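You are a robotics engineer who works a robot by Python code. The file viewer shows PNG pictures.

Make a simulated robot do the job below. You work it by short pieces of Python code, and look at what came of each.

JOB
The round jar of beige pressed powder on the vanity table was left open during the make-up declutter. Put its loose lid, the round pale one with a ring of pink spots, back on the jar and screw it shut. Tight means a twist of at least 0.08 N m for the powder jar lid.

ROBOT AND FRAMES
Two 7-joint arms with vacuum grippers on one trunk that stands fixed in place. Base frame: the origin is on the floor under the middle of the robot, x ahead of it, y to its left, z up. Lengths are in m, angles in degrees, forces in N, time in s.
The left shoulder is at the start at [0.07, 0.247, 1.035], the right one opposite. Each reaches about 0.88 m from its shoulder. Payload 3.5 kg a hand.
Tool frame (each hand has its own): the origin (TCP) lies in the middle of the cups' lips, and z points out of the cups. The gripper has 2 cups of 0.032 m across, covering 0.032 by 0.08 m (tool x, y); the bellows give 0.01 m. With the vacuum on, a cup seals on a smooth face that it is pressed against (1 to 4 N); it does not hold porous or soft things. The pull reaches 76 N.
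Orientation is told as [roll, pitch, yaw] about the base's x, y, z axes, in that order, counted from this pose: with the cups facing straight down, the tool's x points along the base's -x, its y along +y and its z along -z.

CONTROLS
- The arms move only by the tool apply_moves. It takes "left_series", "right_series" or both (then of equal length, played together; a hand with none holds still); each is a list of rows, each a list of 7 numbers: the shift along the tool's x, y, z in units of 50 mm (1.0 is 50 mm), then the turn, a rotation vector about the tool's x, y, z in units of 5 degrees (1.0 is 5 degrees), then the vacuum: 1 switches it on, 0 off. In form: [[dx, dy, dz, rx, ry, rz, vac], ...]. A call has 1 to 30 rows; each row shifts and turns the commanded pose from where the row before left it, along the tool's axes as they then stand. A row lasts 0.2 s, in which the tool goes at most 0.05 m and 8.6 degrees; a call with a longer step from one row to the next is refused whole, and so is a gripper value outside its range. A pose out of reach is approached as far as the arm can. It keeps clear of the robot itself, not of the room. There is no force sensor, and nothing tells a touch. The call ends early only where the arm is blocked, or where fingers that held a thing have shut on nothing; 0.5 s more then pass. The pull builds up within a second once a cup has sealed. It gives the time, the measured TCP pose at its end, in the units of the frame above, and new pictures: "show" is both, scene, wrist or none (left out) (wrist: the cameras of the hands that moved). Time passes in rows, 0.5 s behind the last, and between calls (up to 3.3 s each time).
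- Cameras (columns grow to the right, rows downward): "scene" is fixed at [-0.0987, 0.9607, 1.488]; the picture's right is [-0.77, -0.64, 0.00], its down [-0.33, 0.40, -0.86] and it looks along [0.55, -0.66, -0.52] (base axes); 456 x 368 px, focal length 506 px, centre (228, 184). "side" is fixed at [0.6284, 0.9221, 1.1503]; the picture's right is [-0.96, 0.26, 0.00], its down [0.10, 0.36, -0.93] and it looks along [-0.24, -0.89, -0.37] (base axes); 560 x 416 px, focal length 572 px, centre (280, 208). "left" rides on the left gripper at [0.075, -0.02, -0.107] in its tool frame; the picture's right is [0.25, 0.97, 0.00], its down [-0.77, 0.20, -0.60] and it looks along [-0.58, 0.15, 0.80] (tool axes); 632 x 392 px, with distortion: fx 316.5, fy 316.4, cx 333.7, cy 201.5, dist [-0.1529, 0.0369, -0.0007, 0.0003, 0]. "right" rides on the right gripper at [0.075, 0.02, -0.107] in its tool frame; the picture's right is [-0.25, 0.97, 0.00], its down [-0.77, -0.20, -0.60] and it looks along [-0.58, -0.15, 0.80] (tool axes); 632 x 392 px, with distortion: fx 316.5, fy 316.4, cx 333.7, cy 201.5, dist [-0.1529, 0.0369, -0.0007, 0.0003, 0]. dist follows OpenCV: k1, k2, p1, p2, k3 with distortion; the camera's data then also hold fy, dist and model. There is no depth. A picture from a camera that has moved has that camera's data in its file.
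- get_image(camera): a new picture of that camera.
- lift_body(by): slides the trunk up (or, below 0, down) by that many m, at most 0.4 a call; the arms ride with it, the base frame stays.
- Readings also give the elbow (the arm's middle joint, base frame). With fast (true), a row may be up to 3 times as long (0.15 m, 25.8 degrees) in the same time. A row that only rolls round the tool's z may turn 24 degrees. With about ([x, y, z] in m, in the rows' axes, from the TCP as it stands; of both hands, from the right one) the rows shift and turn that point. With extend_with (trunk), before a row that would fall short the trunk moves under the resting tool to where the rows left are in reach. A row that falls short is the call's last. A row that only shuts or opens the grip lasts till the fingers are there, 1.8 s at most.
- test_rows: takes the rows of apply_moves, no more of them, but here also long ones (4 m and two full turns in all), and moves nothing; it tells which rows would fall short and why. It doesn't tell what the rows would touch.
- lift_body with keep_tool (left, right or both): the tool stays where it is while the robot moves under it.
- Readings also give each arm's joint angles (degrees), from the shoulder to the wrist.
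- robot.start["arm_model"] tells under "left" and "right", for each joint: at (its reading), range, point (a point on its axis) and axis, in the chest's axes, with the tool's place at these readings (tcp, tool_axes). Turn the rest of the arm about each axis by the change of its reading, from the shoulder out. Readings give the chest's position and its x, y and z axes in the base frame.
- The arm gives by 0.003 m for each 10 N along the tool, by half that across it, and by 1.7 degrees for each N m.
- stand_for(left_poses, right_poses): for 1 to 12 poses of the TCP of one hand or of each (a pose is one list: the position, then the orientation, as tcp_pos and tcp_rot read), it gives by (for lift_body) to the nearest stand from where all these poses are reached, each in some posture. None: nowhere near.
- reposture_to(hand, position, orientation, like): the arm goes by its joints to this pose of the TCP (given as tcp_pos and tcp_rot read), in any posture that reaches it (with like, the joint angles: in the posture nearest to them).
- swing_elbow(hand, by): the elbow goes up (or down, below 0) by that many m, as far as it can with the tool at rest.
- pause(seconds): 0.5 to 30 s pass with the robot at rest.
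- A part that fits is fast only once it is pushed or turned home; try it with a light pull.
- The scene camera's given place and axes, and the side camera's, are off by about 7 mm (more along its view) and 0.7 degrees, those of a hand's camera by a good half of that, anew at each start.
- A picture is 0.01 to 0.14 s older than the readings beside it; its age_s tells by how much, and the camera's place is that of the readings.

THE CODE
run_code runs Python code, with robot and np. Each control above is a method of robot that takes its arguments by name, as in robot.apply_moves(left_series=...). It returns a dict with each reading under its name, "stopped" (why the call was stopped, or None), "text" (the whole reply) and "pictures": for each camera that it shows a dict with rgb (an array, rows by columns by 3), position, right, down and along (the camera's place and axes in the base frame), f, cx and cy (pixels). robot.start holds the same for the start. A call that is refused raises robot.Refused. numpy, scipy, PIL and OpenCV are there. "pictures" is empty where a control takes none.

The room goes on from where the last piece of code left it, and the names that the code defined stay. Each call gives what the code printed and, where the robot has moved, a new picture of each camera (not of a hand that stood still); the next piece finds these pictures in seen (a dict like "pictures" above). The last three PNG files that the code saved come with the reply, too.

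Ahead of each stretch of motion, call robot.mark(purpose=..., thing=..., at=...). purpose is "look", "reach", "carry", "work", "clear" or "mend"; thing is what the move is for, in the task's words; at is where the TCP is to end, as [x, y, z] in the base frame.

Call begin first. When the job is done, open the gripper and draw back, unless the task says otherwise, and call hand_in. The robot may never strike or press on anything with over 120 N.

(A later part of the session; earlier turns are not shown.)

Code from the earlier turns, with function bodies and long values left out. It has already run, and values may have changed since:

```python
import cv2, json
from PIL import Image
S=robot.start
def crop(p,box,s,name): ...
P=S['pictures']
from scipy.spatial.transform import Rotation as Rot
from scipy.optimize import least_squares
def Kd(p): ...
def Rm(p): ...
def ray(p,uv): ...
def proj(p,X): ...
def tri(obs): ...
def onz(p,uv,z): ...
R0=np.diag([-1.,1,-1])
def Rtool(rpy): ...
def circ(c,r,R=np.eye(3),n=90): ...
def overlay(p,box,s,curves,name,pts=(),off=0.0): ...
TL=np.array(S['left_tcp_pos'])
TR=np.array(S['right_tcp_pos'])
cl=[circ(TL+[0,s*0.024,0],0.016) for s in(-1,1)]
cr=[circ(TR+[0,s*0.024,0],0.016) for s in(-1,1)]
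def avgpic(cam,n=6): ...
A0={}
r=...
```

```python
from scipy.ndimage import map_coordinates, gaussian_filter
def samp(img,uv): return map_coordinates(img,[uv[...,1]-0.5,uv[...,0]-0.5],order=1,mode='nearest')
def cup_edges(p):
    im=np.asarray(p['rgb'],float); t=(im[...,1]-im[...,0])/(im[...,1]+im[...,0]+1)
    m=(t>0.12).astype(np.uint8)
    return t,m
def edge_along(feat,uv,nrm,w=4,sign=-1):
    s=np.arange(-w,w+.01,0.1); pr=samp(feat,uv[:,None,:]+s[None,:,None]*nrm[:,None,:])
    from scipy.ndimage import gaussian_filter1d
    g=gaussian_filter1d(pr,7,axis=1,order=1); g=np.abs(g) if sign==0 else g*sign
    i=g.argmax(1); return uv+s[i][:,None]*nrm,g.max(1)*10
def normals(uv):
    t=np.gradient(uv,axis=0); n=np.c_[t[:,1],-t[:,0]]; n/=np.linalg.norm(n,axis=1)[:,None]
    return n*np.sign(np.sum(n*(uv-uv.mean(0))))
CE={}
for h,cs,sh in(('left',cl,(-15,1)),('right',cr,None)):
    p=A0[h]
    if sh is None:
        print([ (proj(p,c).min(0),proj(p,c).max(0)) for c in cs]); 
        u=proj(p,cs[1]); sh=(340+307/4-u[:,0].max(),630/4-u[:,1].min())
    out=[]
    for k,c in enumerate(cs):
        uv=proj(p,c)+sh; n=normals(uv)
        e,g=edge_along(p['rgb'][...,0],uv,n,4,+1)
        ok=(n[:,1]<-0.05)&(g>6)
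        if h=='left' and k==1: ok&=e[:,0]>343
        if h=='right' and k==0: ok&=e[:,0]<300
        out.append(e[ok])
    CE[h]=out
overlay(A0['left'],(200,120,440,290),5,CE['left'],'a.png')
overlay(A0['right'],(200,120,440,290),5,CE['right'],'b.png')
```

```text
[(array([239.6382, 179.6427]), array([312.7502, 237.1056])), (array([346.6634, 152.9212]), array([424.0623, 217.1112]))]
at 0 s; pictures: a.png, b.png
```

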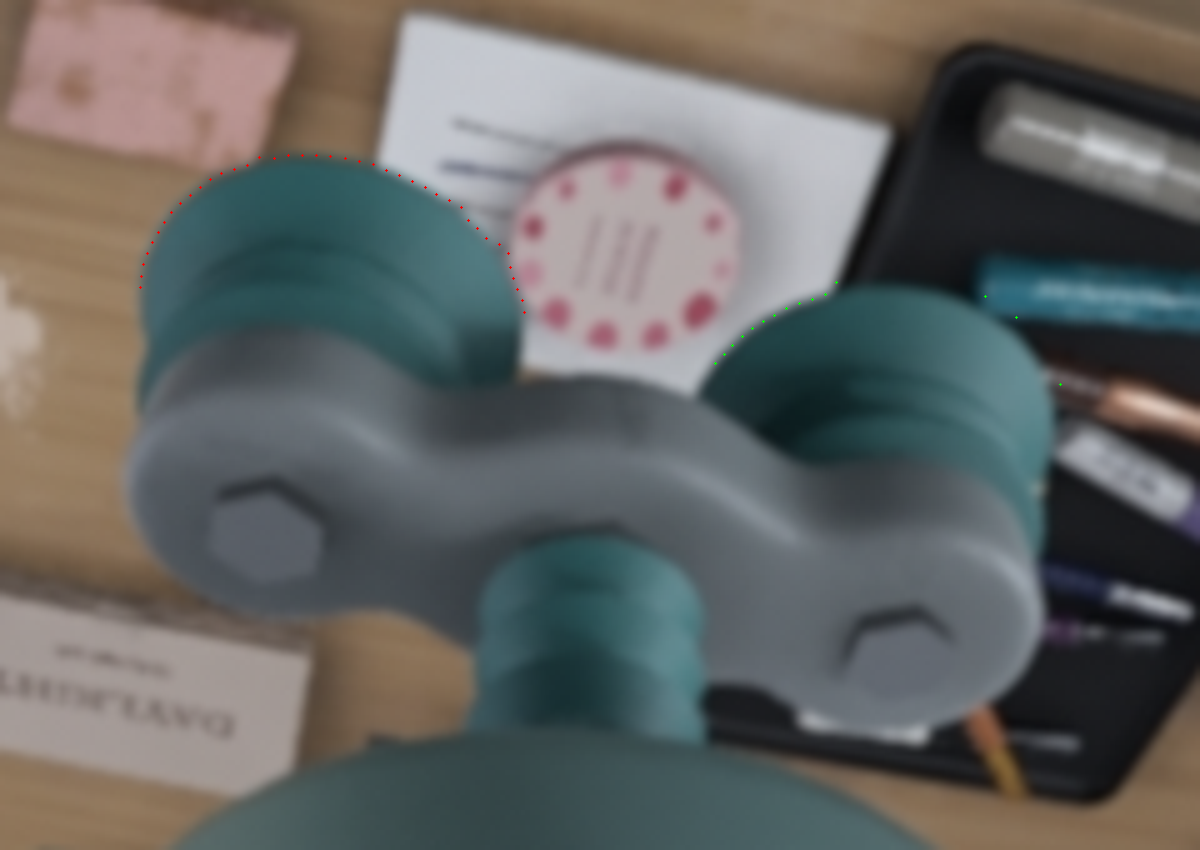

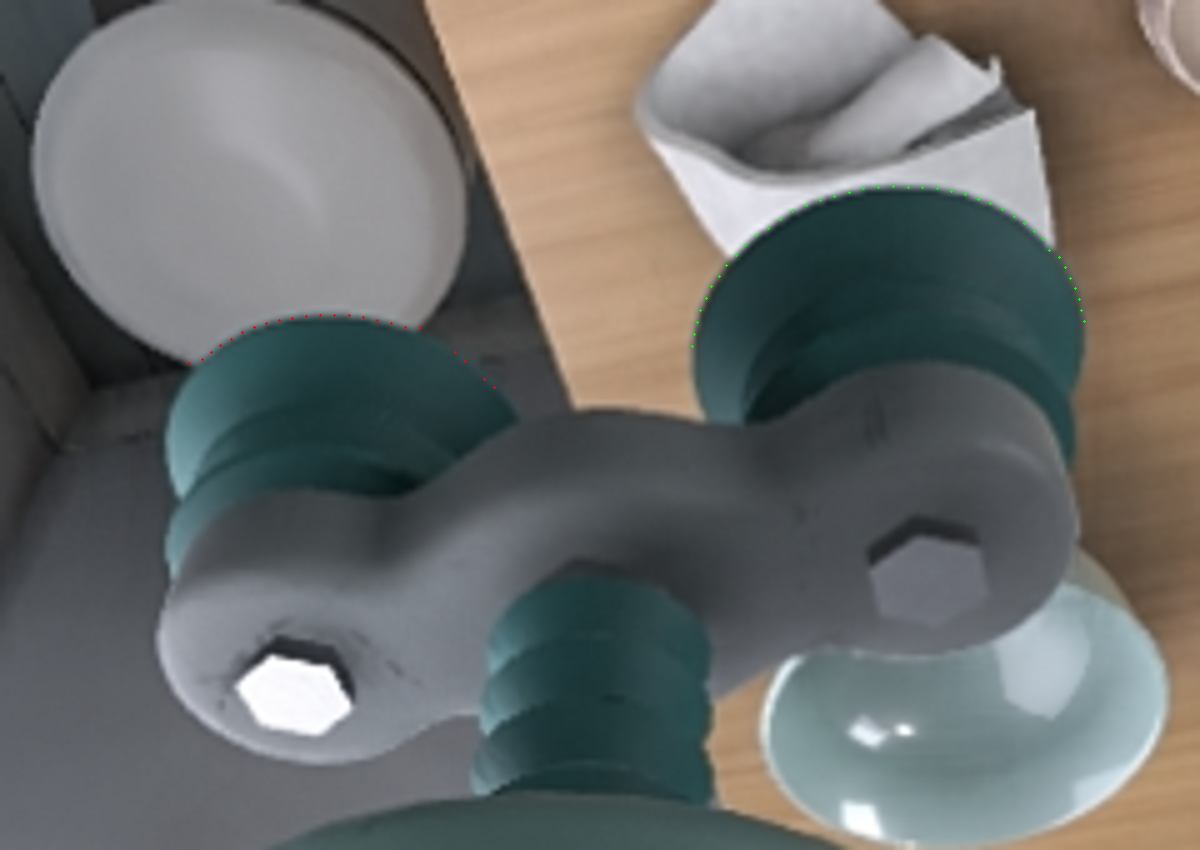

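```python
p=A0['left']; uv=proj(p,cl[1])+(-15,1); n=normals(uv)
e,g=edge_along(p['rgb'][...,1],uv,n,3,-1); ok=(n[:,1]<0.1)&(e[:,0]>376)&(g>8)&~((e[:,0]>394)&(e[:,1]<187))
CE['left'][1]=np.r_[CE['left'][1][CE['left'][1][:,0]<365],e[ok]]
sc=lambda x,y:('scene',(90+x/6,170+y/6)); sc2=lambda x,y:('scene',(150+x/6,80+y/6))
s1=lambda x,y:('side',(130+x/6,220+y/6)); s2=lambda x,y:('side',(x/4,190+y/4)); s3=lambda x,y:('side',(200+x/6,20+y/6))
l0=lambda x,y:('left',(x/4,y/4)); lc=lambda x,y:('left',(30+x/4,60+y/4)); l5=lambda x,y:('left',(200+x/5,120+y/5))
r4=lambda x,y:('right',(340+x/4,y/4)); r6=lambda x,y:('right',(400+x/6,40+y/6))
OBS={'jar':[sc(885,263),s1(335,195),lc(189,229),r6(328,484)],
'bend':[sc(878,427),s1(600,366),l0(527,338),r6(616,147)],
'bj':[sc(683,315),s1(134,410),l0(536,635),r6(582,626)],
'pend':[sc(802,482),s1(638,462),l0(664,365),r6(826,103)],
'pj':[sc(589,381),s1(168,548),l0(691,660),r6(820,566)],
'sponge':[sc(600,488),s1(514,578),l0(861,550),r6(1184,253)],
'd1':[sc(342,268),s2(192,548),l0(738,942),r4(802,820)],
'd2':[sc(100,412),s2(146,824),l0(1049,1003),r4(1096,759)],
'd3':[sc(222,203),l0(746,1068),r4(779,958)],
'pad1':[sc(515,673),s1(748,857),lc(1006,251)],
'pad2':[sc(331,557),s1(224,946)],
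'pad3':[sc(243,872),l5(892,127)],
'corner':[sc2(971,710),s2(887,77),('right',(274,87))],
'cloth1':[s2(686,192),l0(150,477),r4(267,569)],
'cloth2':[sc(706,100),s2(301,262),l0(260,793)],
'clothtop':[s2(682,73),('right',(200+637/5,120+112/5))],
'stain':[sc(478,407),s2(535,572),l0(797,745),r6(940,630)],
'h1':[sc(920,675),l0(694,185),r4(530,115)],
'h2':[sc(1088,530),l0(394,128),r4(216,185)],
'sp0':[l5(534,227),s1(547,994),sc(341,653)],
'sp1':[l5(567,189),s1(631,1004),sc(349,678)],
'sp2':[l5(621,175),s1(690,1043),sc(339,708)],
'sp3':[l5(675,188),s1(710,1101),sc(307,731)],
'sp4':[l5(714,223),s1(678,1161),sc(264,739)],
'sp6':[l5(700,310),sc(204,710)],
'sp7':[l5(656,335),sc(204,681)],
'sp8':[l5(602,335),s1(397,1127),sc(228,657)],
'sp9':[l5(556,313),s1(411,1067),sc(264,640)],
'sp10':[l5(529,273),s1(467,1018),sc(306,638)]}
FIX=[(TL+[0,.024,0],[s3(982,749),sc2(166,762)]),(TL+[0,-.024,0],[s3(863,667),sc2(282,689)]),(TR+[0,.024,0],[s3(219,243),sc2(930,201)]),(TR+[0,-.024,0],[s3(183,221),sc2(997,165)])]
def adj(p,d):
    q=dict(p); R=Rot.from_rotvec(d[3:]).as_matrix()
    q['position']=p['position']+d[:3]
    for k in('right','down','along'): q[k]=R@p[k]
    return q
def rays(p,uv):
    K,d=Kd(p)
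    n=cv2.undistortPointsIter(np.array(uv,float).reshape(-1,1,2),K,d,None,None,(3,100,1e-10))[:,0]
    return np.c_[n,np.ones(len(n))]@Rm(p)
def onzs(p,uv,z):
    v=rays(p,uv);o=p['position'];return o+v*((z-o[2])/v[:,2])[:,None]
cams=['scene','side','left','right'];names=list(OBS)
X0=np.array([tri([(A0[c],u) for c,u in OBS[k]])[0] for k in names])
def res(x):
    C={c:adj(A0[c],x[6*i:6*i+6]) for i,c in enumerate(cams)};X=x[24:].reshape(-1,3);r=[]
    for i,c in enumerate(cams):
        sp,sr=(0.007,0.012) if i<2 else (0.004,0.007)
        r+=list(x[6*i:6*i+3]/sp)+list(x[6*i+3:6*i+6]/sr)
    for k,Xk in zip(names,X):
        for c,u in OBS[k]: r+=list((proj(C[c],Xk)[0]-u)/0.4)
    for Xk,ob in FIX:
        for c,u in ob: r+=list((proj(C[c],Xk)[0]-u)/0.8)
    for h,T in(('left',TL),('right',TR)):
        for s,e in zip((-1,1),CE[h]):
            r+=list((np.linalg.norm(onzs(C[h],e,T[2])-(T+[0,s*.024,0]),axis=1)-0.016)/0.001)
    return np.array(r)
sol=least_squares(res,np.r_[np.zeros(24),X0.ravel()],loss='soft_l1',x_scale=0.01)
print(sol.cost,len(sol.fun)); print(sol.x[:24].reshape(4,6))
CAL={c:sol.x[6*i:6*i+6] for i,c in enumerate(cams)}
C0={c:adj(A0[c],CAL[c]) for c in cams}
PT=dict(zip(names,sol.x[24:].reshape(-1,3)))
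for k in names: print(k,PT[k],[np.round(proj(C0[c],PT[k])[0]-u,1).tolist() for c,u in OBS[k]])
print('left cam in tool',R0.T@(C0['left']['position']-TL))
```

```text
62.34456017314474 354
[[ 0.0004  0.0077 -0.0028  0.0019 -0.0094  0.0049]
 [ 0.0034  0.0097 -0.0003  0.0005 -0.0073  0.001 ]
 [-0.002   0.007   0.0007 -0.007   0.0024 -0.0002]
 [-0.0007  0.0031  0.     -0.0003  0.0022  0.0042]]
jar [0.568 0.145 0.763] [[0.1, -0.1], [0.4, 0.0], [0.1, 0.5], [-0.2, -0.0]]
bend [0.5152 0.2157 0.744 ] [[-0.2, -0.1], [-0.2, 0.1], [-0.1, -0.3], [0.1, -0.0]]
bj [0.6254 0.2099 0.7463] [[-0.1, -0.1], [-1.1, 0.0], [-0.2, -0.2], [0.2, -0.5]]
pend [0.5148 0.2615 0.744 ] [[0.2, 0.0], [-0.1, -0.0], [0.1, -0.3], [0.1, 0.2]]
pj [0.6228 0.2687 0.7453] [[0.2, 0.3], [-1.9, -0.7], [0.3, 0.0], [-0.1, -0.5]]
sponge [0.5538 0.3336 0.7647] [[0.1, 0.4], [0.0, 0.1], [-0.2, 0.2], [0.1, -0.0]]
d1 [0.7521 0.286  0.7547] [[0.0, 0.2], [0.6, 0.0], [0.3, 0.6], [-0.4, 0.5]]
d2 [0.7512 0.4158 0.7555] [[-0.0, -0.1], [0.1, 0.2], [-0.5, 0.9], [0.0, -0.3]]
d3 [0.8288 0.2866 0.7572] [[0.1, -0.1], [0.1, 0.1], [-0.0, -0.0]]
pad1 [0.5228 0.4113 0.746 ] [[0.2, -0.3], [0.2, 0.2], [-0.1, 0.2]]
pad2 [0.6202 0.4121 0.7475] [[-0.0, 0.1], [-0.0, -0.0]]
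pad3 [0.5207 0.5397 0.7481] [[0.3, 0.2], [0.0, 0.2]]
corner [ 0.4782 -0.0674  0.7402] [[0.3, 0.1], [-0.0, -0.0], [0.1, 0.1]]
cloth1 [0.5848 0.0814 0.7608] [[-0.2, -0.0], [-0.1, 0.1], [-0.0, -0.4]]
cloth2 [0.7341 0.0743 0.7468] [[-0.0, -0.1], [-0.0, -0.1], [0.1, -0.1]]
clothtop [ 0.5567 -0.0187  0.7697] [[11.3, 0.2], [-0.0, 0.5]]
stain [0.6527 0.3061 0.7409] [[-0.7, -0.1], [0.2, -0.0], [0.0, -0.7], [-0.0, 0.7]]
h1 [0.4896 0.2207 0.6307] [[-0.5, 0.0], [-0.1, -0.1], [-0.0, -0.1]]
h2 [0.4903 0.1002 0.6309] [[-0.2, 0.0], [-0.0, -0.2], [0.0, 0.1]]
sp0 [0.5679 0.4546 0.7587] [[-0.2, -0.1], [0.1, -0.0], [-0.6, 0.0]]
sp1 [0.5546 0.4609 0.7587] [[0.1, 0.0], [-0.1, -0.0], [0.1, 0.1]]
sp2 [0.5469 0.4734 0.7587] [[-0.0, -0.1], [0.0, 0.0], [-0.1, -0.1]]
sp3 [0.5467 0.488  0.7587] [[0.1, -0.2], [-0.1, -0.0], [-0.0, -0.2]]
sp4 [0.5546 0.5005 0.7589] [[-0.0, 0.0], [0.0, 0.0], [-0.0, 0.0]]
sp6 [0.5818 0.5042 0.759 ] [[-0.0, -0.0], [-0.0, -0.0]]
sp7 [0.593  0.4946 0.7591] [[0.0, 0.0], [0.0, 0.0]]
sp8 [0.5971 0.4802 0.7586] [[0.0, -0.0], [0.0, 0.1], [0.0, -0.2]]
sp9 [0.5931 0.4665 0.7587] [[0.1, -0.0], [-0.1, -0.0], [0.2, 0.0]]
sp10 [0.5823 0.4566 0.7586] [[0.1, -0.1], [-0.1, -0.1], [0.1, 0.2]]
left cam in tool [ 0.0791 -0.0147 -0.1106]
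at 0 s; pictures: none, as the robot has not moved
```

```python
sp=np.array([PT[k] for k in names if k.startswith('sp') and k!='sponge'])
f=least_squares(lambda x:np.linalg.norm(sp[:,:2]-x[:2],axis=1)-x[2],[.57,.48,.025]);print(f.x,f.fun)
LID=np.r_[f.x[:2],sp[:,2].mean()];JAR=PT['jar'].copy()
cv=[circ(LID,0.031),circ(LID-[0,0,.012],0.031),circ(JAR,0.028),circ([*JAR[:2],0.754],0.030),circ([*JAR[:2],0.741],0.030),circ([*JAR[:2],0.765],0.064)]
overlay(C0['side'],(130,220,300,416),6,cv,'a.png')
overlay(C0['scene'],(105,185,275,310),8,cv,'b.png')
overlay(C0['right'],(380,70,520,170),9,cv,'c.png')
```

```text
[0.5714 0.4804 0.0259] [ 0.0002 -0.0001 -0.0003 -0.0001  0.0003  0.0001 -0.0001 -0.0002 -0.0001
  0.0003]
at 0 s; pictures: a.png, b.png, c.png
```

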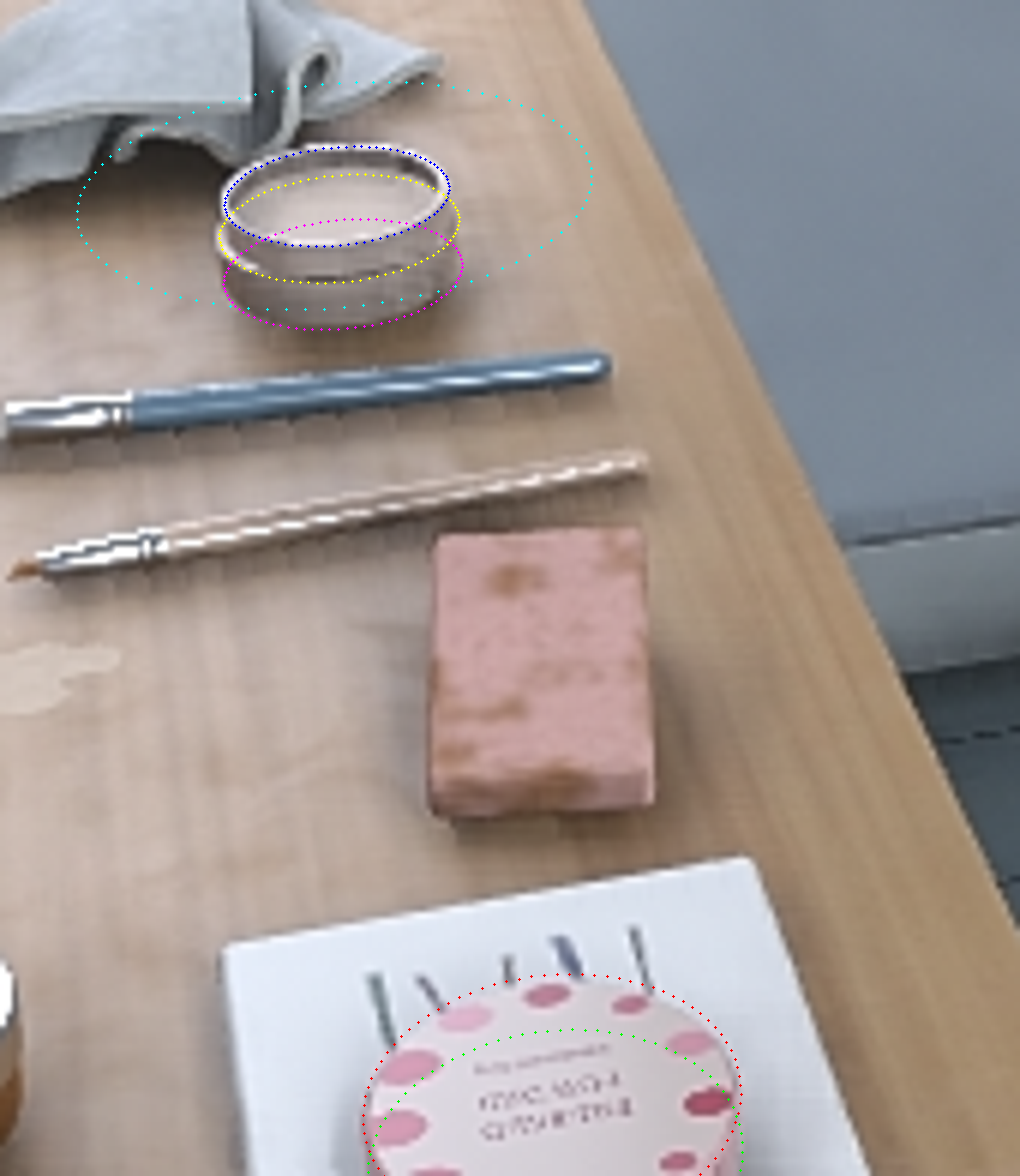

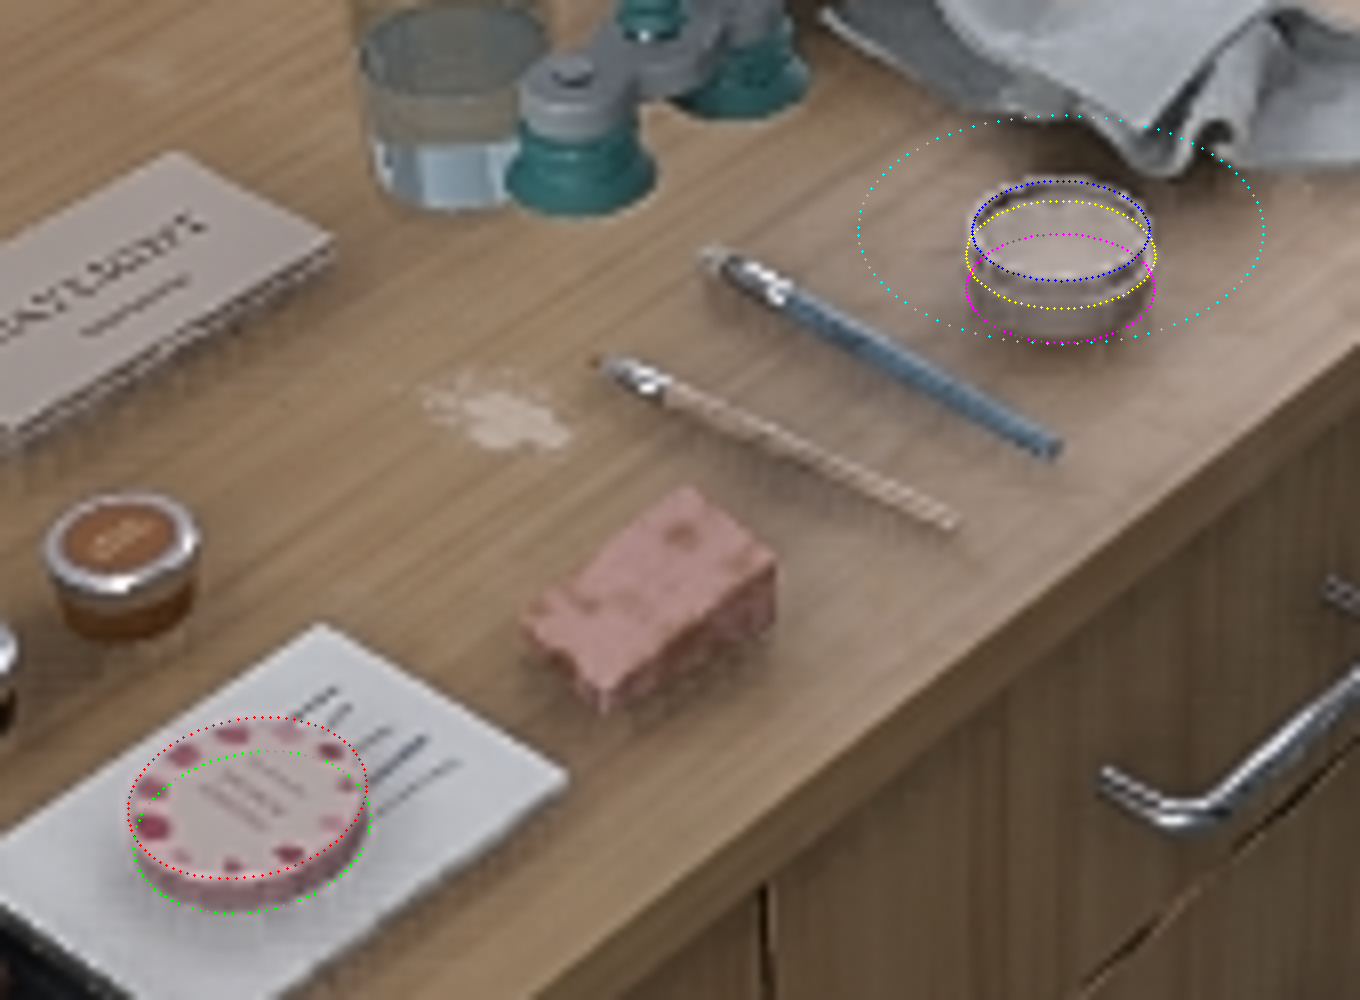

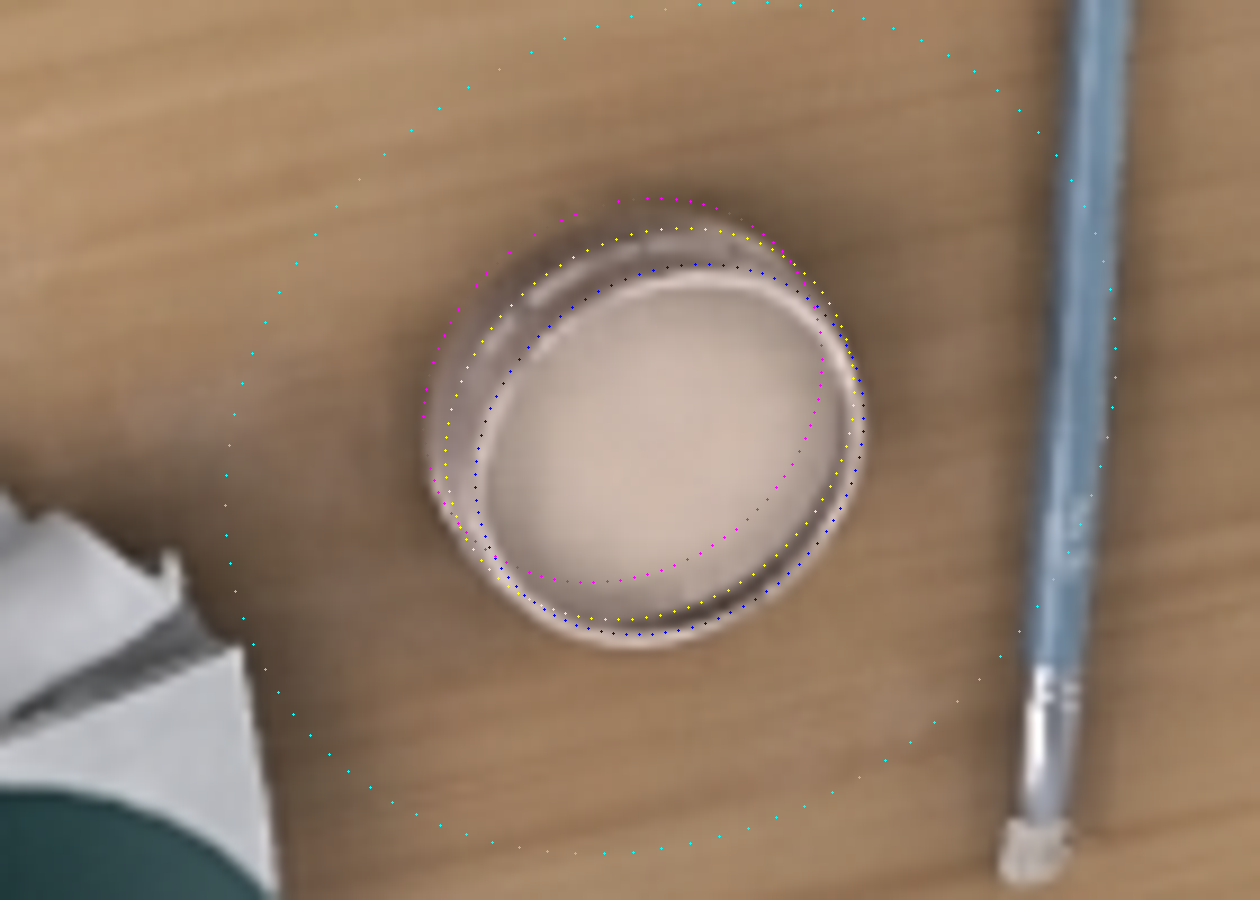

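```python
CUP=np.array([0,-0.024,0])
def pose_for(cup,yaw):
    R=Rtool([0,0,yaw]); return np.array(cup)-R@CUP,R
def rows_between(poses,vac):
    rows=[]
    for i,((p0,Ra),(p1,Rb)) in enumerate(zip(poses[:-1],poses[1:])):
        v=vac[i] if hasattr(vac,'__len__') else vac
        rows.append([*map(float,Ra.T@(p1-p0)/0.05),*map(float,Rot.from_matrix(Ra.T@Rb).as_rotvec(degrees=True)/5),v])
    return rows
for y0 in (130,150,170,190):
    ps=[(TL,R0),pose_for(LID+[0,0,.05],80),pose_for(LID,80),pose_for(LID+[0,0,.06],80),pose_for(JAR+[0,0,.05],y0),pose_for(JAR+[0,0,.005],y0)]
    ps+=[pose_for(JAR,y0-20*i) for i in range(1,21)]
    r=robot.test_rows(left_series=rows_between(ps,0)); print(y0,r['text'])
print(r.keys())
```

```text
130 left hand would fall short: row 22, 23, 24, 25 (row 22: the arm would meet the robot's body; short by 0.006 m and 16.0 degrees; another posture of the arm reaches the last pose; with extend_with the robot looks for a place from which the rows are in reach)
150 left hand would fall short: row 23, 24, 25 (row 23: the arm would meet the robot's body; short by 0.006 m and 16.0 degrees; another posture of the arm reaches the last pose; with extend_with the robot looks for a place from which the rows are in reach)
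170 left hand would fall short: row 24, 25 (row 24: the arm would meet the robot's body; short by 0.006 m and 16.0 degrees; another posture of the arm reaches the last pose; with extend_with the robot looks for a place from which the rows are in reach)
190 left hand would fall short: row 25 (row 25: the arm would meet the robot's body; short by 0.006 m and 16.0 degrees; another posture of the arm reaches the last pose; with extend_with the robot looks for a place from which the rows are in reach)
dict_keys(['stopped', 'text', 'left hand would fall short', 'pictures'])
at 0 s; pictures: scene, side
```

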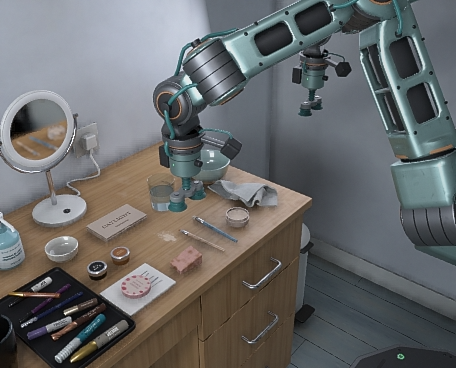

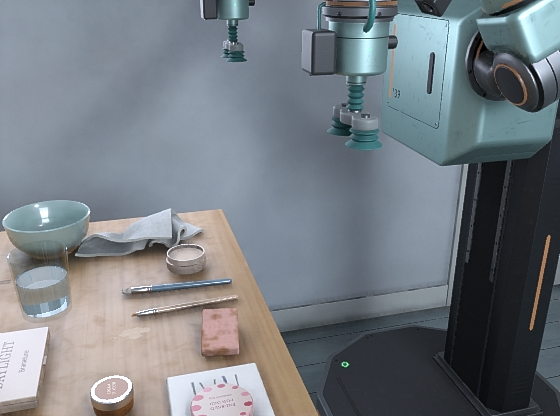

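```python
for y0 in (190,200,210,220,240):
    ps=[(TL,R0),pose_for(LID+[0,0,.05],80),pose_for(LID,80),pose_for(LID+[0,0,.06],80),pose_for(JAR+[0,0,.05],y0),pose_for(JAR+[0,0,.005],y0)]
    ps+=[pose_for(JAR,y) for y in np.linspace(y0,-185,21)[1:]]
    r=robot.test_rows(left_series=rows_between(ps,0)); print(y0,r['text'])
AM=S['arm_model']
def fk(h,q,chest=None,axes=None):
    m=AM[h];R=np.eye(3);t=np.zeros(3);pts=[]
    for a,p_,q0,qi in zip(m['axis'],m['point'],m['at'],q):
        a=np.array(a)/np.linalg.norm(a);p_=np.array(p_)
        pts.append(R@p_+t)
        Ri=Rot.from_rotvec(a*np.radians(qi-q0)).as_matrix()
        t=t+R@(p_-Ri@p_);R=R@Ri
    c=np.array(S['chest position'] if chest is None else chest);Ax=np.eye(3) if axes is None else np.array(axes).T
    return Ax@(R@np.array(m['tcp'])+t)+c,Ax@R@np.array(m['tool_axes']).T,np.array(pts)@Ax.T+c
def ik(h,pose,q0):
    rg=np.array(AM[h]['range'])
    def f(q):
        p_,R,_=fk(h,q);return np.r_[(p_-pose[0])*1000,Rot.from_matrix(R.T@pose[1]).as_rotvec(degrees=True)*5,(q-q0)*0.01]
    return least_squares(f,np.clip(q0,rg[:,0]+1.1,rg[:,1]-1.1),bounds=(rg[:,0]+1,rg[:,1]-1)).x
q=np.array(S['left_joint angles'])
way=[(TL+R0@CUP,0),(LID,80),(JAR,140),(JAR,170),(JAR,190),(JAR,0),(JAR,-150),(JAR,-185)]
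for (a,ya),(b,yb) in zip(way[:-1],way[1:]):
    for s in np.linspace(0,1,11)[1:]: q=ik('left',pose_for(a+(b-a)*s,ya+(yb-ya)*s),q)
    print(yb,q.round(1),fk('left',q)[2][3])
```

```text
190 every row is in reach
200 every row is in reach
210 left hand would fall short: row 4, 5, 6 (row 4: joint 5, 7 at its end (1 is at the shoulder); short by 0.023 m and 8.0 degrees; another posture of the arm reaches the last pose; with extend_with the robot looks for a place from which the rows are in reach)
220 left hand would fall short: row 4, 5, 6 (row 4: joint 5, 7 at its end (1 is at the shoulder); short by 0.042 m and 16.0 degrees; another posture of the arm reaches the last pose; with extend_with the robot looks for a place from which the rows are in reach)
240 left hand would fall short: row 4, 5, 6, 7 (row 4: joint 5, 7 at its end (1 is at the shoulder); short by 0.073 m and 33.0 degrees; another posture of the arm reaches the last pose; with extend_with the robot looks for a place from which the rows are in reach)
80 [122.8  14.3 -27.4  87.5 -18.9 -34.1  64.1] [0.3732 0.3488 1.1963]
140 [127.7  -8.4  12.3  97.2   5.4 -30.1 151.4] [0.3676 0.1885 1.2253]
170 [122.9   0.6  26.6  93.3  26.1 -29.9 171. ] [0.3855 0.237  1.2043]
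190 [107.3  14.3  58.4  85.7  64.  -18.7 171. ] [0.4119 0.3095 1.123 ]
0 [123.1   6.2  24.9  94.6  27.6 -28.9  -4.9] [0.3843 0.2725 1.2047]
-150 [ 125.8  -16.5   -0.4   90.4  -11.9  -33.7 -130. ] [0.3663 0.1457 1.2087]
-185 [ 126.9  -21.6   -6.2   93.2  -20.9  -30.9 -160. ] [0.3555 0.1184 1.2088]
at 0 s; pictures: scene, side
```

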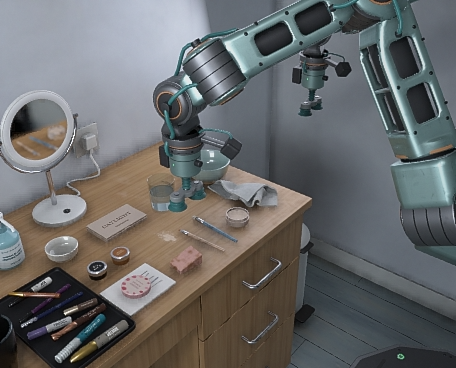

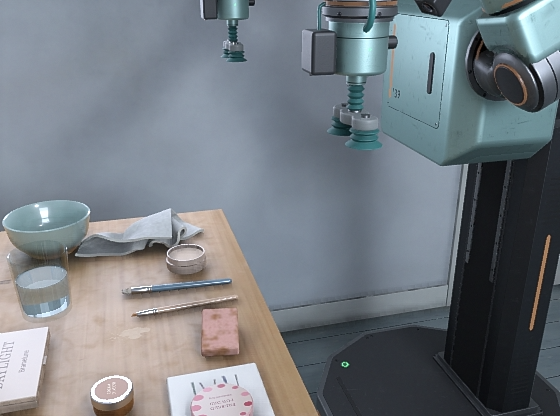

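```python
LOG=[]
CMD={'cup':TL+R0@CUP,'yaw':0.}
def ease(n,k=2):
    w=np.minimum(1,np.minimum(np.arange(1,n+1),np.arange(n,0,-1))/(k+1)); return np.cumsum(w)/w.sum()
def play(path,vac,show='both'):
    ps=[pose_for(CMD['cup'],CMD['yaw'])]+[pose_for(c,y) for c,y in path]
    r=robot.apply_moves(left_series=rows_between(ps,vac),show=show)
    CMD['cup']=np.array(path[-1][0]);CMD['yaw']=path[-1][1]
    r['cmd']=(CMD['cup'].copy(),CMD['yaw']);LOG.append(r)
    print(r['text']);print('stopped',r['stopped'])
    p_,R,_=fk('left',r['left_joint angles'],r['chest position'],r['chest axes'])
    print('cmd tcp',ps[-1][0],'fk',p_,Rot.from_matrix(R@R0).as_euler('xyz',degrees=True))
    return r
def snap(n=4,cs=('left','right','side','scene')):
    return {c:avgpic(c,n)[0] for c in cs}
tgt=LID+[0,0,0.035]
robot.mark(purpose='reach',thing='powder jar lid',at=pose_for(tgt,90)[0].tolist())
a=CMD['cup'].copy();path=[]
for s in ease(13):
    sx=1-(1-s)**1.6
    path.append((np.r_[a[:2]+(tgt[:2]-a[:2])*sx,a[2]+(tgt[2]-a[2])*s],90*s))
r=play(path,0)
A1=snap(); print(A1['left']['position'])
```

```text
time: 3.2
left_tcp_pos: [0.5467, 0.4786, 0.7952]
left_tcp_rot: [0.1, -0.1, 89.8]
left_joint angles: [128.4, 14.7, -25.4, 89.6, -13.9, -37.4, 71.3]
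left_elbow: [0.3563, 0.3505, 1.2273]
right_tcp_pos: [0.46, 0.0097, 1.0283]
right_tcp_rot: [0.0, 0.0, 0.0]
right_joint angles: [157.3, -6.4, 41.7, 97.4, 20.9, -59.7, 22.8]
right_elbow: [0.228, -0.1832, 1.3517]
left joints allow a turn about the tool's z of: [280.0, -140.0]
trunk travel left (down, up): [-0.531, 0.309]
chest position: [0.0003, 0.0004, 1.0335]
chest axes: [[1.0, 0.0, 0.0], [0.0, 1.0, -0.0001], [0.0, 0.0001, 1.0]]
stopped None
cmd tcp [0.5474 0.4804 0.7938] fk [0.5466 0.4806 0.7938] [ 0.1237 -0.1256 89.812 ]
[0.5662 0.4048 0.9035]
at 3 s; pictures: scene, left, side
```

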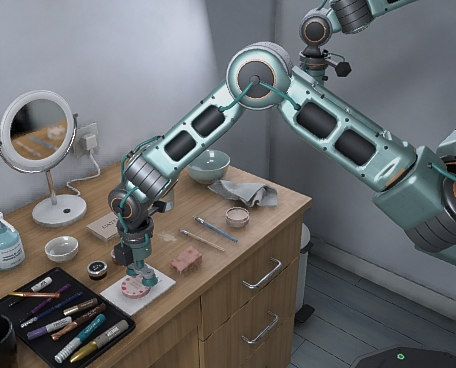

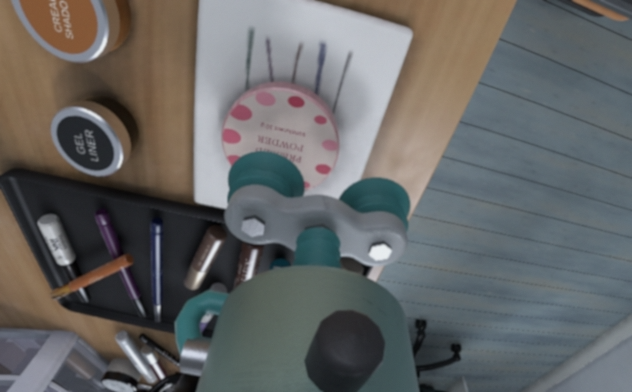

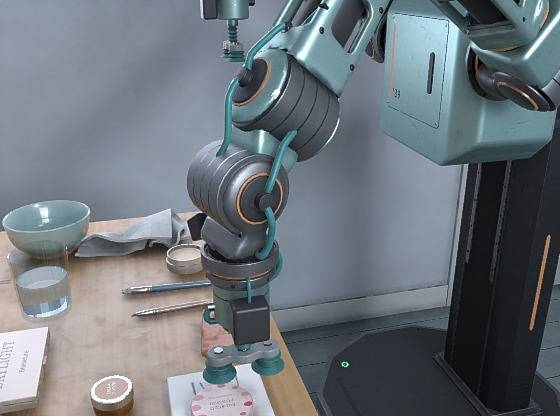

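```python
camT=R0.T@(C0['left']['position']-TL); camR=Rm(C0['left'])@R0   # rows: axes in tool
def fkr(r,h='left'): return fk(h,r[h+'_joint angles'],r['chest position'],r['chest axes'])[:2]
def lcam(p,pose):
    q=dict(p);q['position']=pose[0]+pose[1]@camT;M=camR@pose[1].T
    q['right'],q['down'],q['along']=M;return q
po1=fkr(r);L1=lcam(A1['left'],po1)
cups=lambda po:[circ(po[0]+po[1]@[0,s*.024,0],.016,po[1]) for s in(-1,1)]
overlay(L1,(180,0,430,230),5,[circ(LID,.0305),sp,np.array([PT['pad1'],PT['pad2']])]+cups(po1),'a.png')
overlay(adj(A1['side'],CAL['side']),(160,320,300,416),9,[circ(LID,.0305),sp]+cups(po1),'b.png')
overlay(adj(A1['scene'],CAL['scene']),(95,240,185,320),12,[circ(LID,.0305),sp]+cups(po1),'c.png')
```

```text
at 3 s; pictures: a.png, b.png, c.png
```

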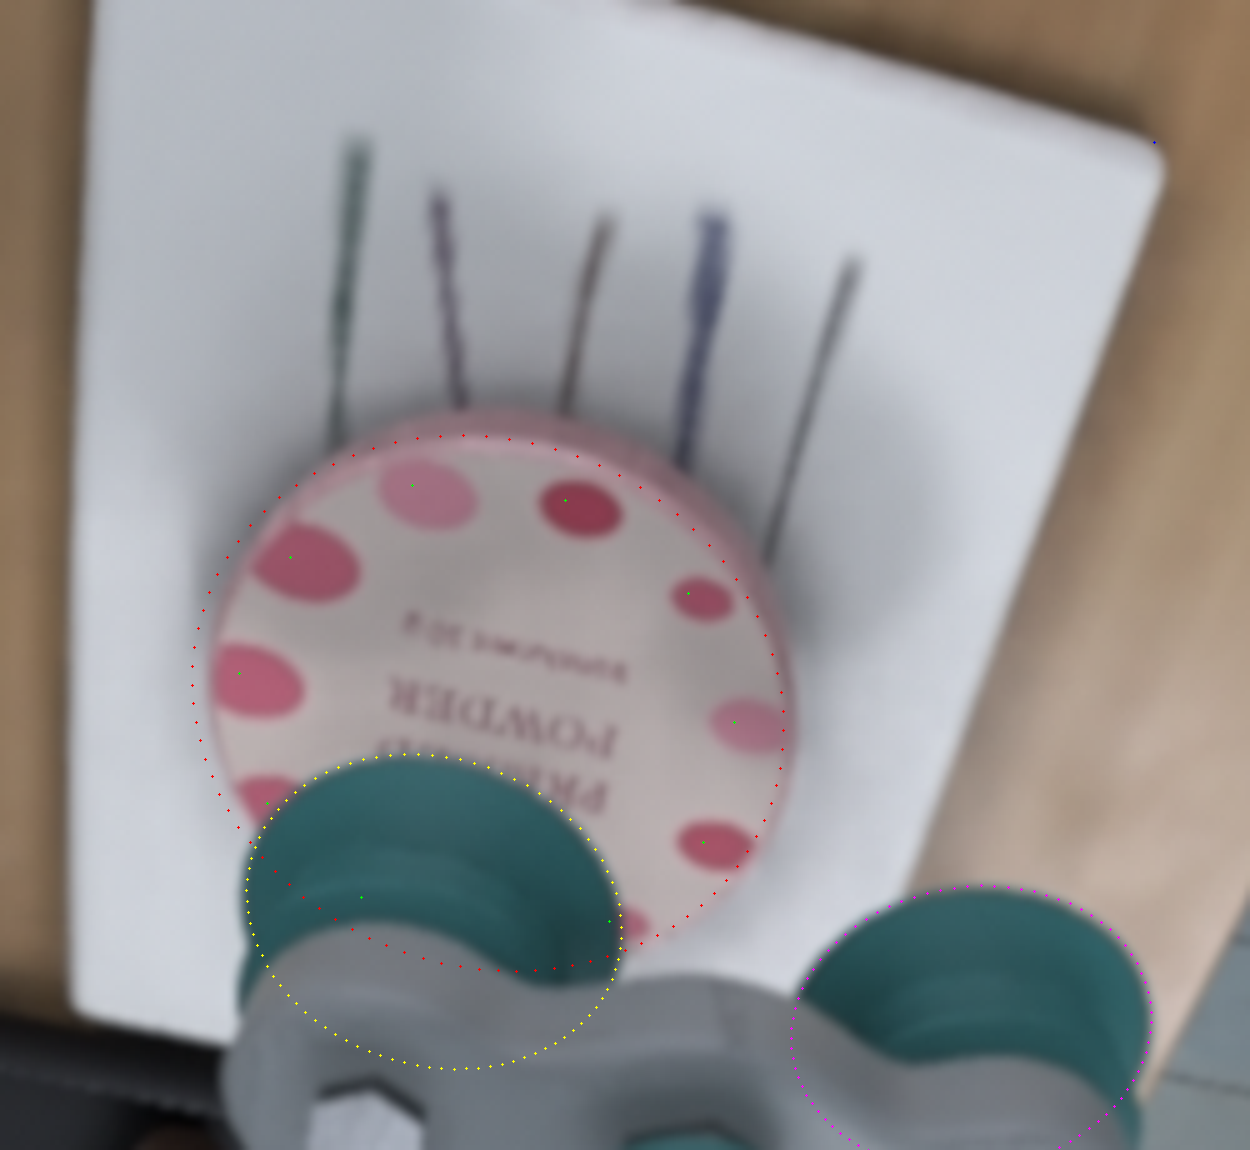

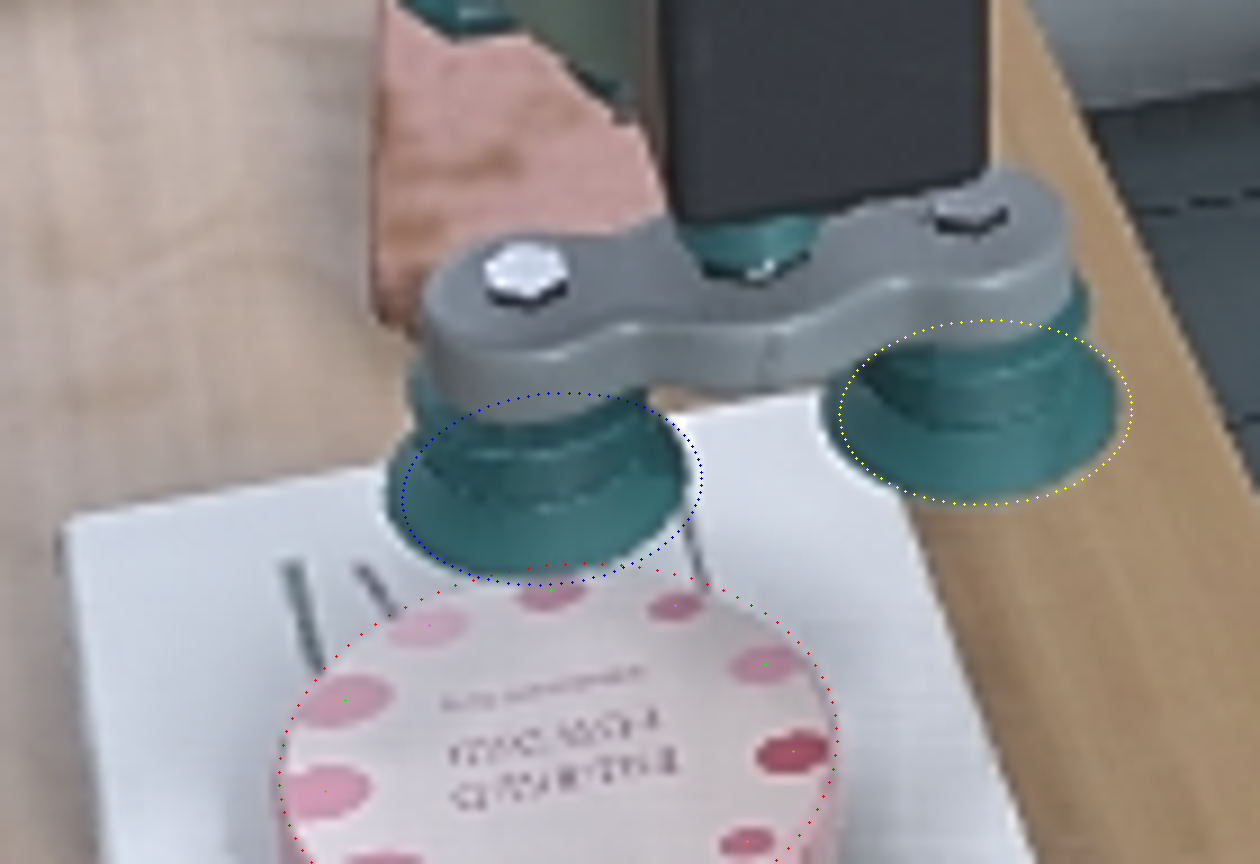

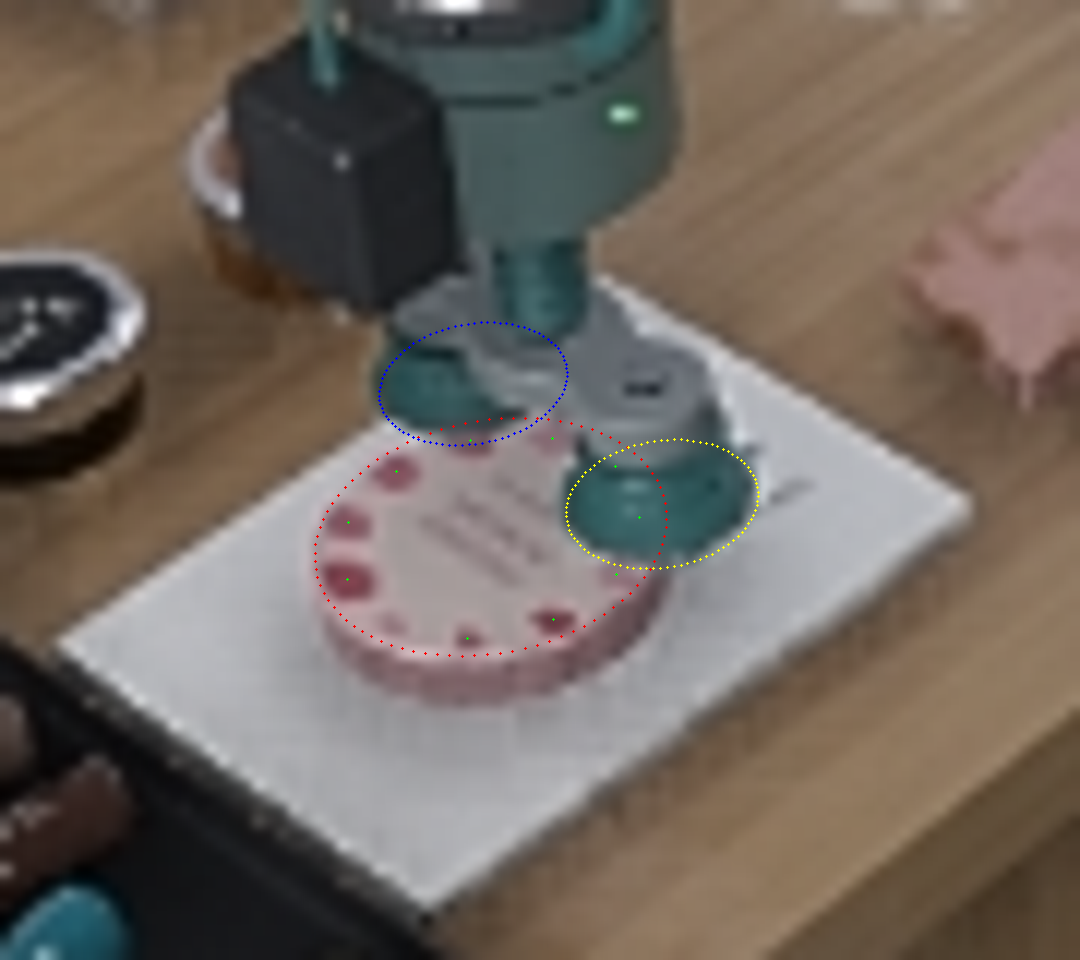

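```python
m5=lambda x,y:('L1',(180+x/5,y/5))
for k,u in {'sp0':(581,509),'sp1':(702,599),'sp2':(750,726),'sp3':(715,846),'sp10':(427,494),'sp9':(305,563),'sp8':(253,681)}.items(): OBS[k].append(m5(*u))
OBS.pop('clothtop');names=list(OBS)
OBS['pad3'].append(('L1',(372,251))) if False else None
po0=fkr(S);poR=fkr(S,'right')
VIEWS={'left':po0,'L1':po1}
CUPOBS=[('left',1,[s3(982,749),sc2(166,762)]),('left',-1,[s3(863,667),sc2(282,689)]),
 ('L1',-1,[('side',(160+536/9,320+486/9)),('scene',(95+469/12,240+380/12))]),('L1',1,[('side',(160+970/9,320+409/9)),('scene',(95+658/12,240+500/12))])]
CUPR=[(1,[s3(219,243),sc2(930,201)]),(-1,[s3(183,221),sc2(997,165)])]
nomR=Rm(A0['left'])@R0;nomT=np.array([.0757,-.0205,-.108])
def BA():
    global camT,camR,CAL,PT,C0,VP
    vn=list(VIEWS);names=list(OBS);o=24+3*len(vn)
    def unpack(x):
        C={c:adj(A0[c],x[6*i:6*i+6]) for i,c in enumerate(cams)}
        cT=nomT+x[12:15];cR=nomR@Rot.from_rotvec(x[15:18]).as_matrix().T;V={}
        for i,v in enumerate(vn):
            po=(VIEWS[v][0]+x[24+3*i:27+3*i],VIEWS[v][1]);V[v]=po
            q=dict(A0['left']);q['position']=po[0]+po[1]@cT;q['right'],q['down'],q['along']=cR@po[1].T;C[v]=q
        return C,V,cT,cR,x[o:].reshape(-1,3)
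    def res(x):
        C,V,cT,cR,X=unpack(x);r=list(x[24:o]/0.0006)
        for i,c in enumerate(cams):
            sp_,sr=(0.007,0.012) if i<2 else (0.004,0.007)
            r+=list(x[6*i:6*i+3]/sp_)+list(x[6*i+3:6*i+6]/sr)
        for k,Xk in zip(names,X):
            for c,u in OBS[k]: r+=list((proj(C[c],Xk)[0]-u)/0.35)
        for v,s,ob in CUPOBS:
            for c,u in ob: r+=list((proj(C[c],V[v][0]+V[v][1]@[0,s*.024,0])[0]-u)/0.5)
        for s,ob in CUPR:
            for c,u in ob: r+=list((proj(C[c],poR[0]+[0,s*.024,0])[0]-u)/0.8)
        for h,T in(('left',V['left'][0]),('right',poR[0])):
            for s,e in zip((-1,1),CE[h]):
                r+=list((np.linalg.norm(onzs(C[h],e,T[2])-(T+[0,s*.024,0]),axis=1)-0.016)/(0.0004 if h=='left' else 0.002))
        return np.array(r)
    sol=least_squares(res,np.r_[np.zeros(o),np.array([PT[k] for k in names]).ravel()],loss='soft_l1',x_scale=0.01)
    C0,VP,camT,camR,X=unpack(sol.x);PT=dict(zip(names,X));CAL={c:sol.x[6*i:6*i+6] for i,c in enumerate(cams)}
    print(sol.cost,len(sol.fun),'\n',sol.x[:24].reshape(4,6),'\n',sol.x[24:o].reshape(-1,3),camT)
BA()
spn=[k for k in OBS if k.startswith('sp') and k!='sponge'];sp=np.array([PT[k] for k in spn])
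f=least_squares(lambda x:np.linalg.norm(sp[:,:2]-x[:2],axis=1)-x[2],[.57,.48,.025]);LID=np.r_[f.x[:2],sp[:,2].mean()];print(LID,f.x[2],f.fun,PT['jar'],PT['corner'],PT['stain'])
L1=lcam(A1['left'],VP['L1'])
overlay(L1,(200,60,360,200),8,[circ(LID-[0,0,.001],.0305),circ(LID-[0,0,.012],.0305),sp],'a.png')
```

```text
46.795753077662226 378 
 [[ 0.0016  0.0041 -0.0021  0.0053 -0.0081  0.0047]
 [ 0.0024  0.0075  0.0006  0.0041 -0.006   0.0009]
 [ 0.0029  0.0054 -0.0022  0.003   0.0042  0.    ]
 [-0.0014  0.003  -0.0026  0.0037  0.0035  0.0032]] 
 [[-0.0005  0.      0.0002]
 [ 0.0002 -0.0005  0.0001]] [ 0.0786 -0.0151 -0.1102]
[0.5699 0.4803 0.7586] 0.02580195288976436 [ 0.0001 -0.0001 -0.0002 -0.0002  0.0003  0.     -0.0001 -0.0002 -0.0001
  0.0002] [0.5664 0.1458 0.7619] [ 0.4766 -0.0658  0.7387] [0.651  0.3064 0.7402]
at 3 s; pictures: a.png
```

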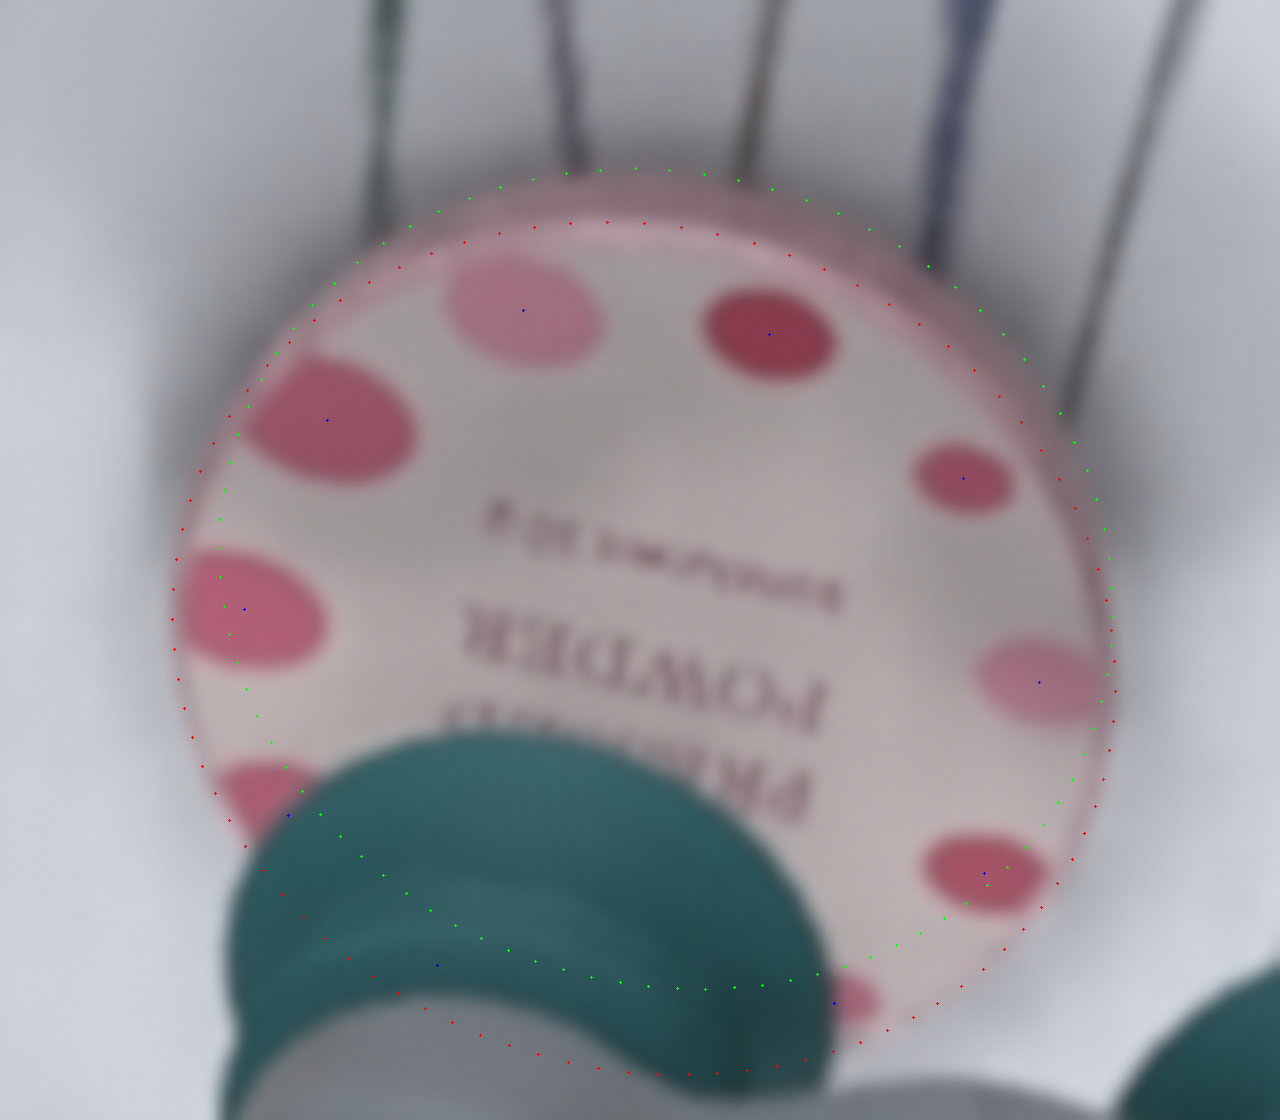

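```python
g=np.array([0.5703,0.4806,0.7546])
robot.mark(purpose='reach',thing='powder jar lid',at=pose_for(g,90)[0].tolist())
path=[(g+[0,0,dz],90) for dz in(0.027,0.015,0.007,0.003,0,0)]
r=play(path,[0,0,0,1,1,1]);r2=r
A2=snap(cs=('left','side'))
po2=fkr(r);L2=lcam(A2['left'],po2)
overlay(L2,(170,100,430,290),5,[circ(LID-[0,0,.001],.0305),sp]+cups(po2),'a.png')
overlay(adj(A2['side'],CAL['side']),(160,320,300,416),9,[circ(LID,.0305),sp]+cups(po2),'b.png')
```

```text
time: 4.6
left_tcp_pos: [0.5459, 0.4795, 0.7598]
left_tcp_rot: [-0.8, -0.1, 90.2]
left_joint angles: [123.9, 15.3, -24.8, 89.3, -15.1, -32.5, 72.3]
left_elbow: [0.3692, 0.3554, 1.2025]
right_tcp_pos: [0.4594, 0.0093, 1.0285]
right_tcp_rot: [0.0, 0.0, 0.0]
right_joint angles: [157.3, -6.4, 41.7, 97.5, 20.9, -59.6, 22.8]
right_elbow: [0.228, -0.1832, 1.3517]
left joints allow a turn about the tool's z of: [280.0, -140.0]
trunk travel left (down, up): [-0.531, 0.309]
chest position: [-0.0005, -0.0002, 1.0356]
chest axes: [[1.0, 0.0001, 0.0005], [-0.0001, 1.0, 0.0003], [-0.0005, -0.0003, 1.0]]
stopped None
cmd tcp [0.5463 0.4806 0.7546] fk [0.5448 0.4789 0.7581] [-0.7852 -0.0525 90.2084]
at 5 s; pictures: scene, left, side, a.png, b.png
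```

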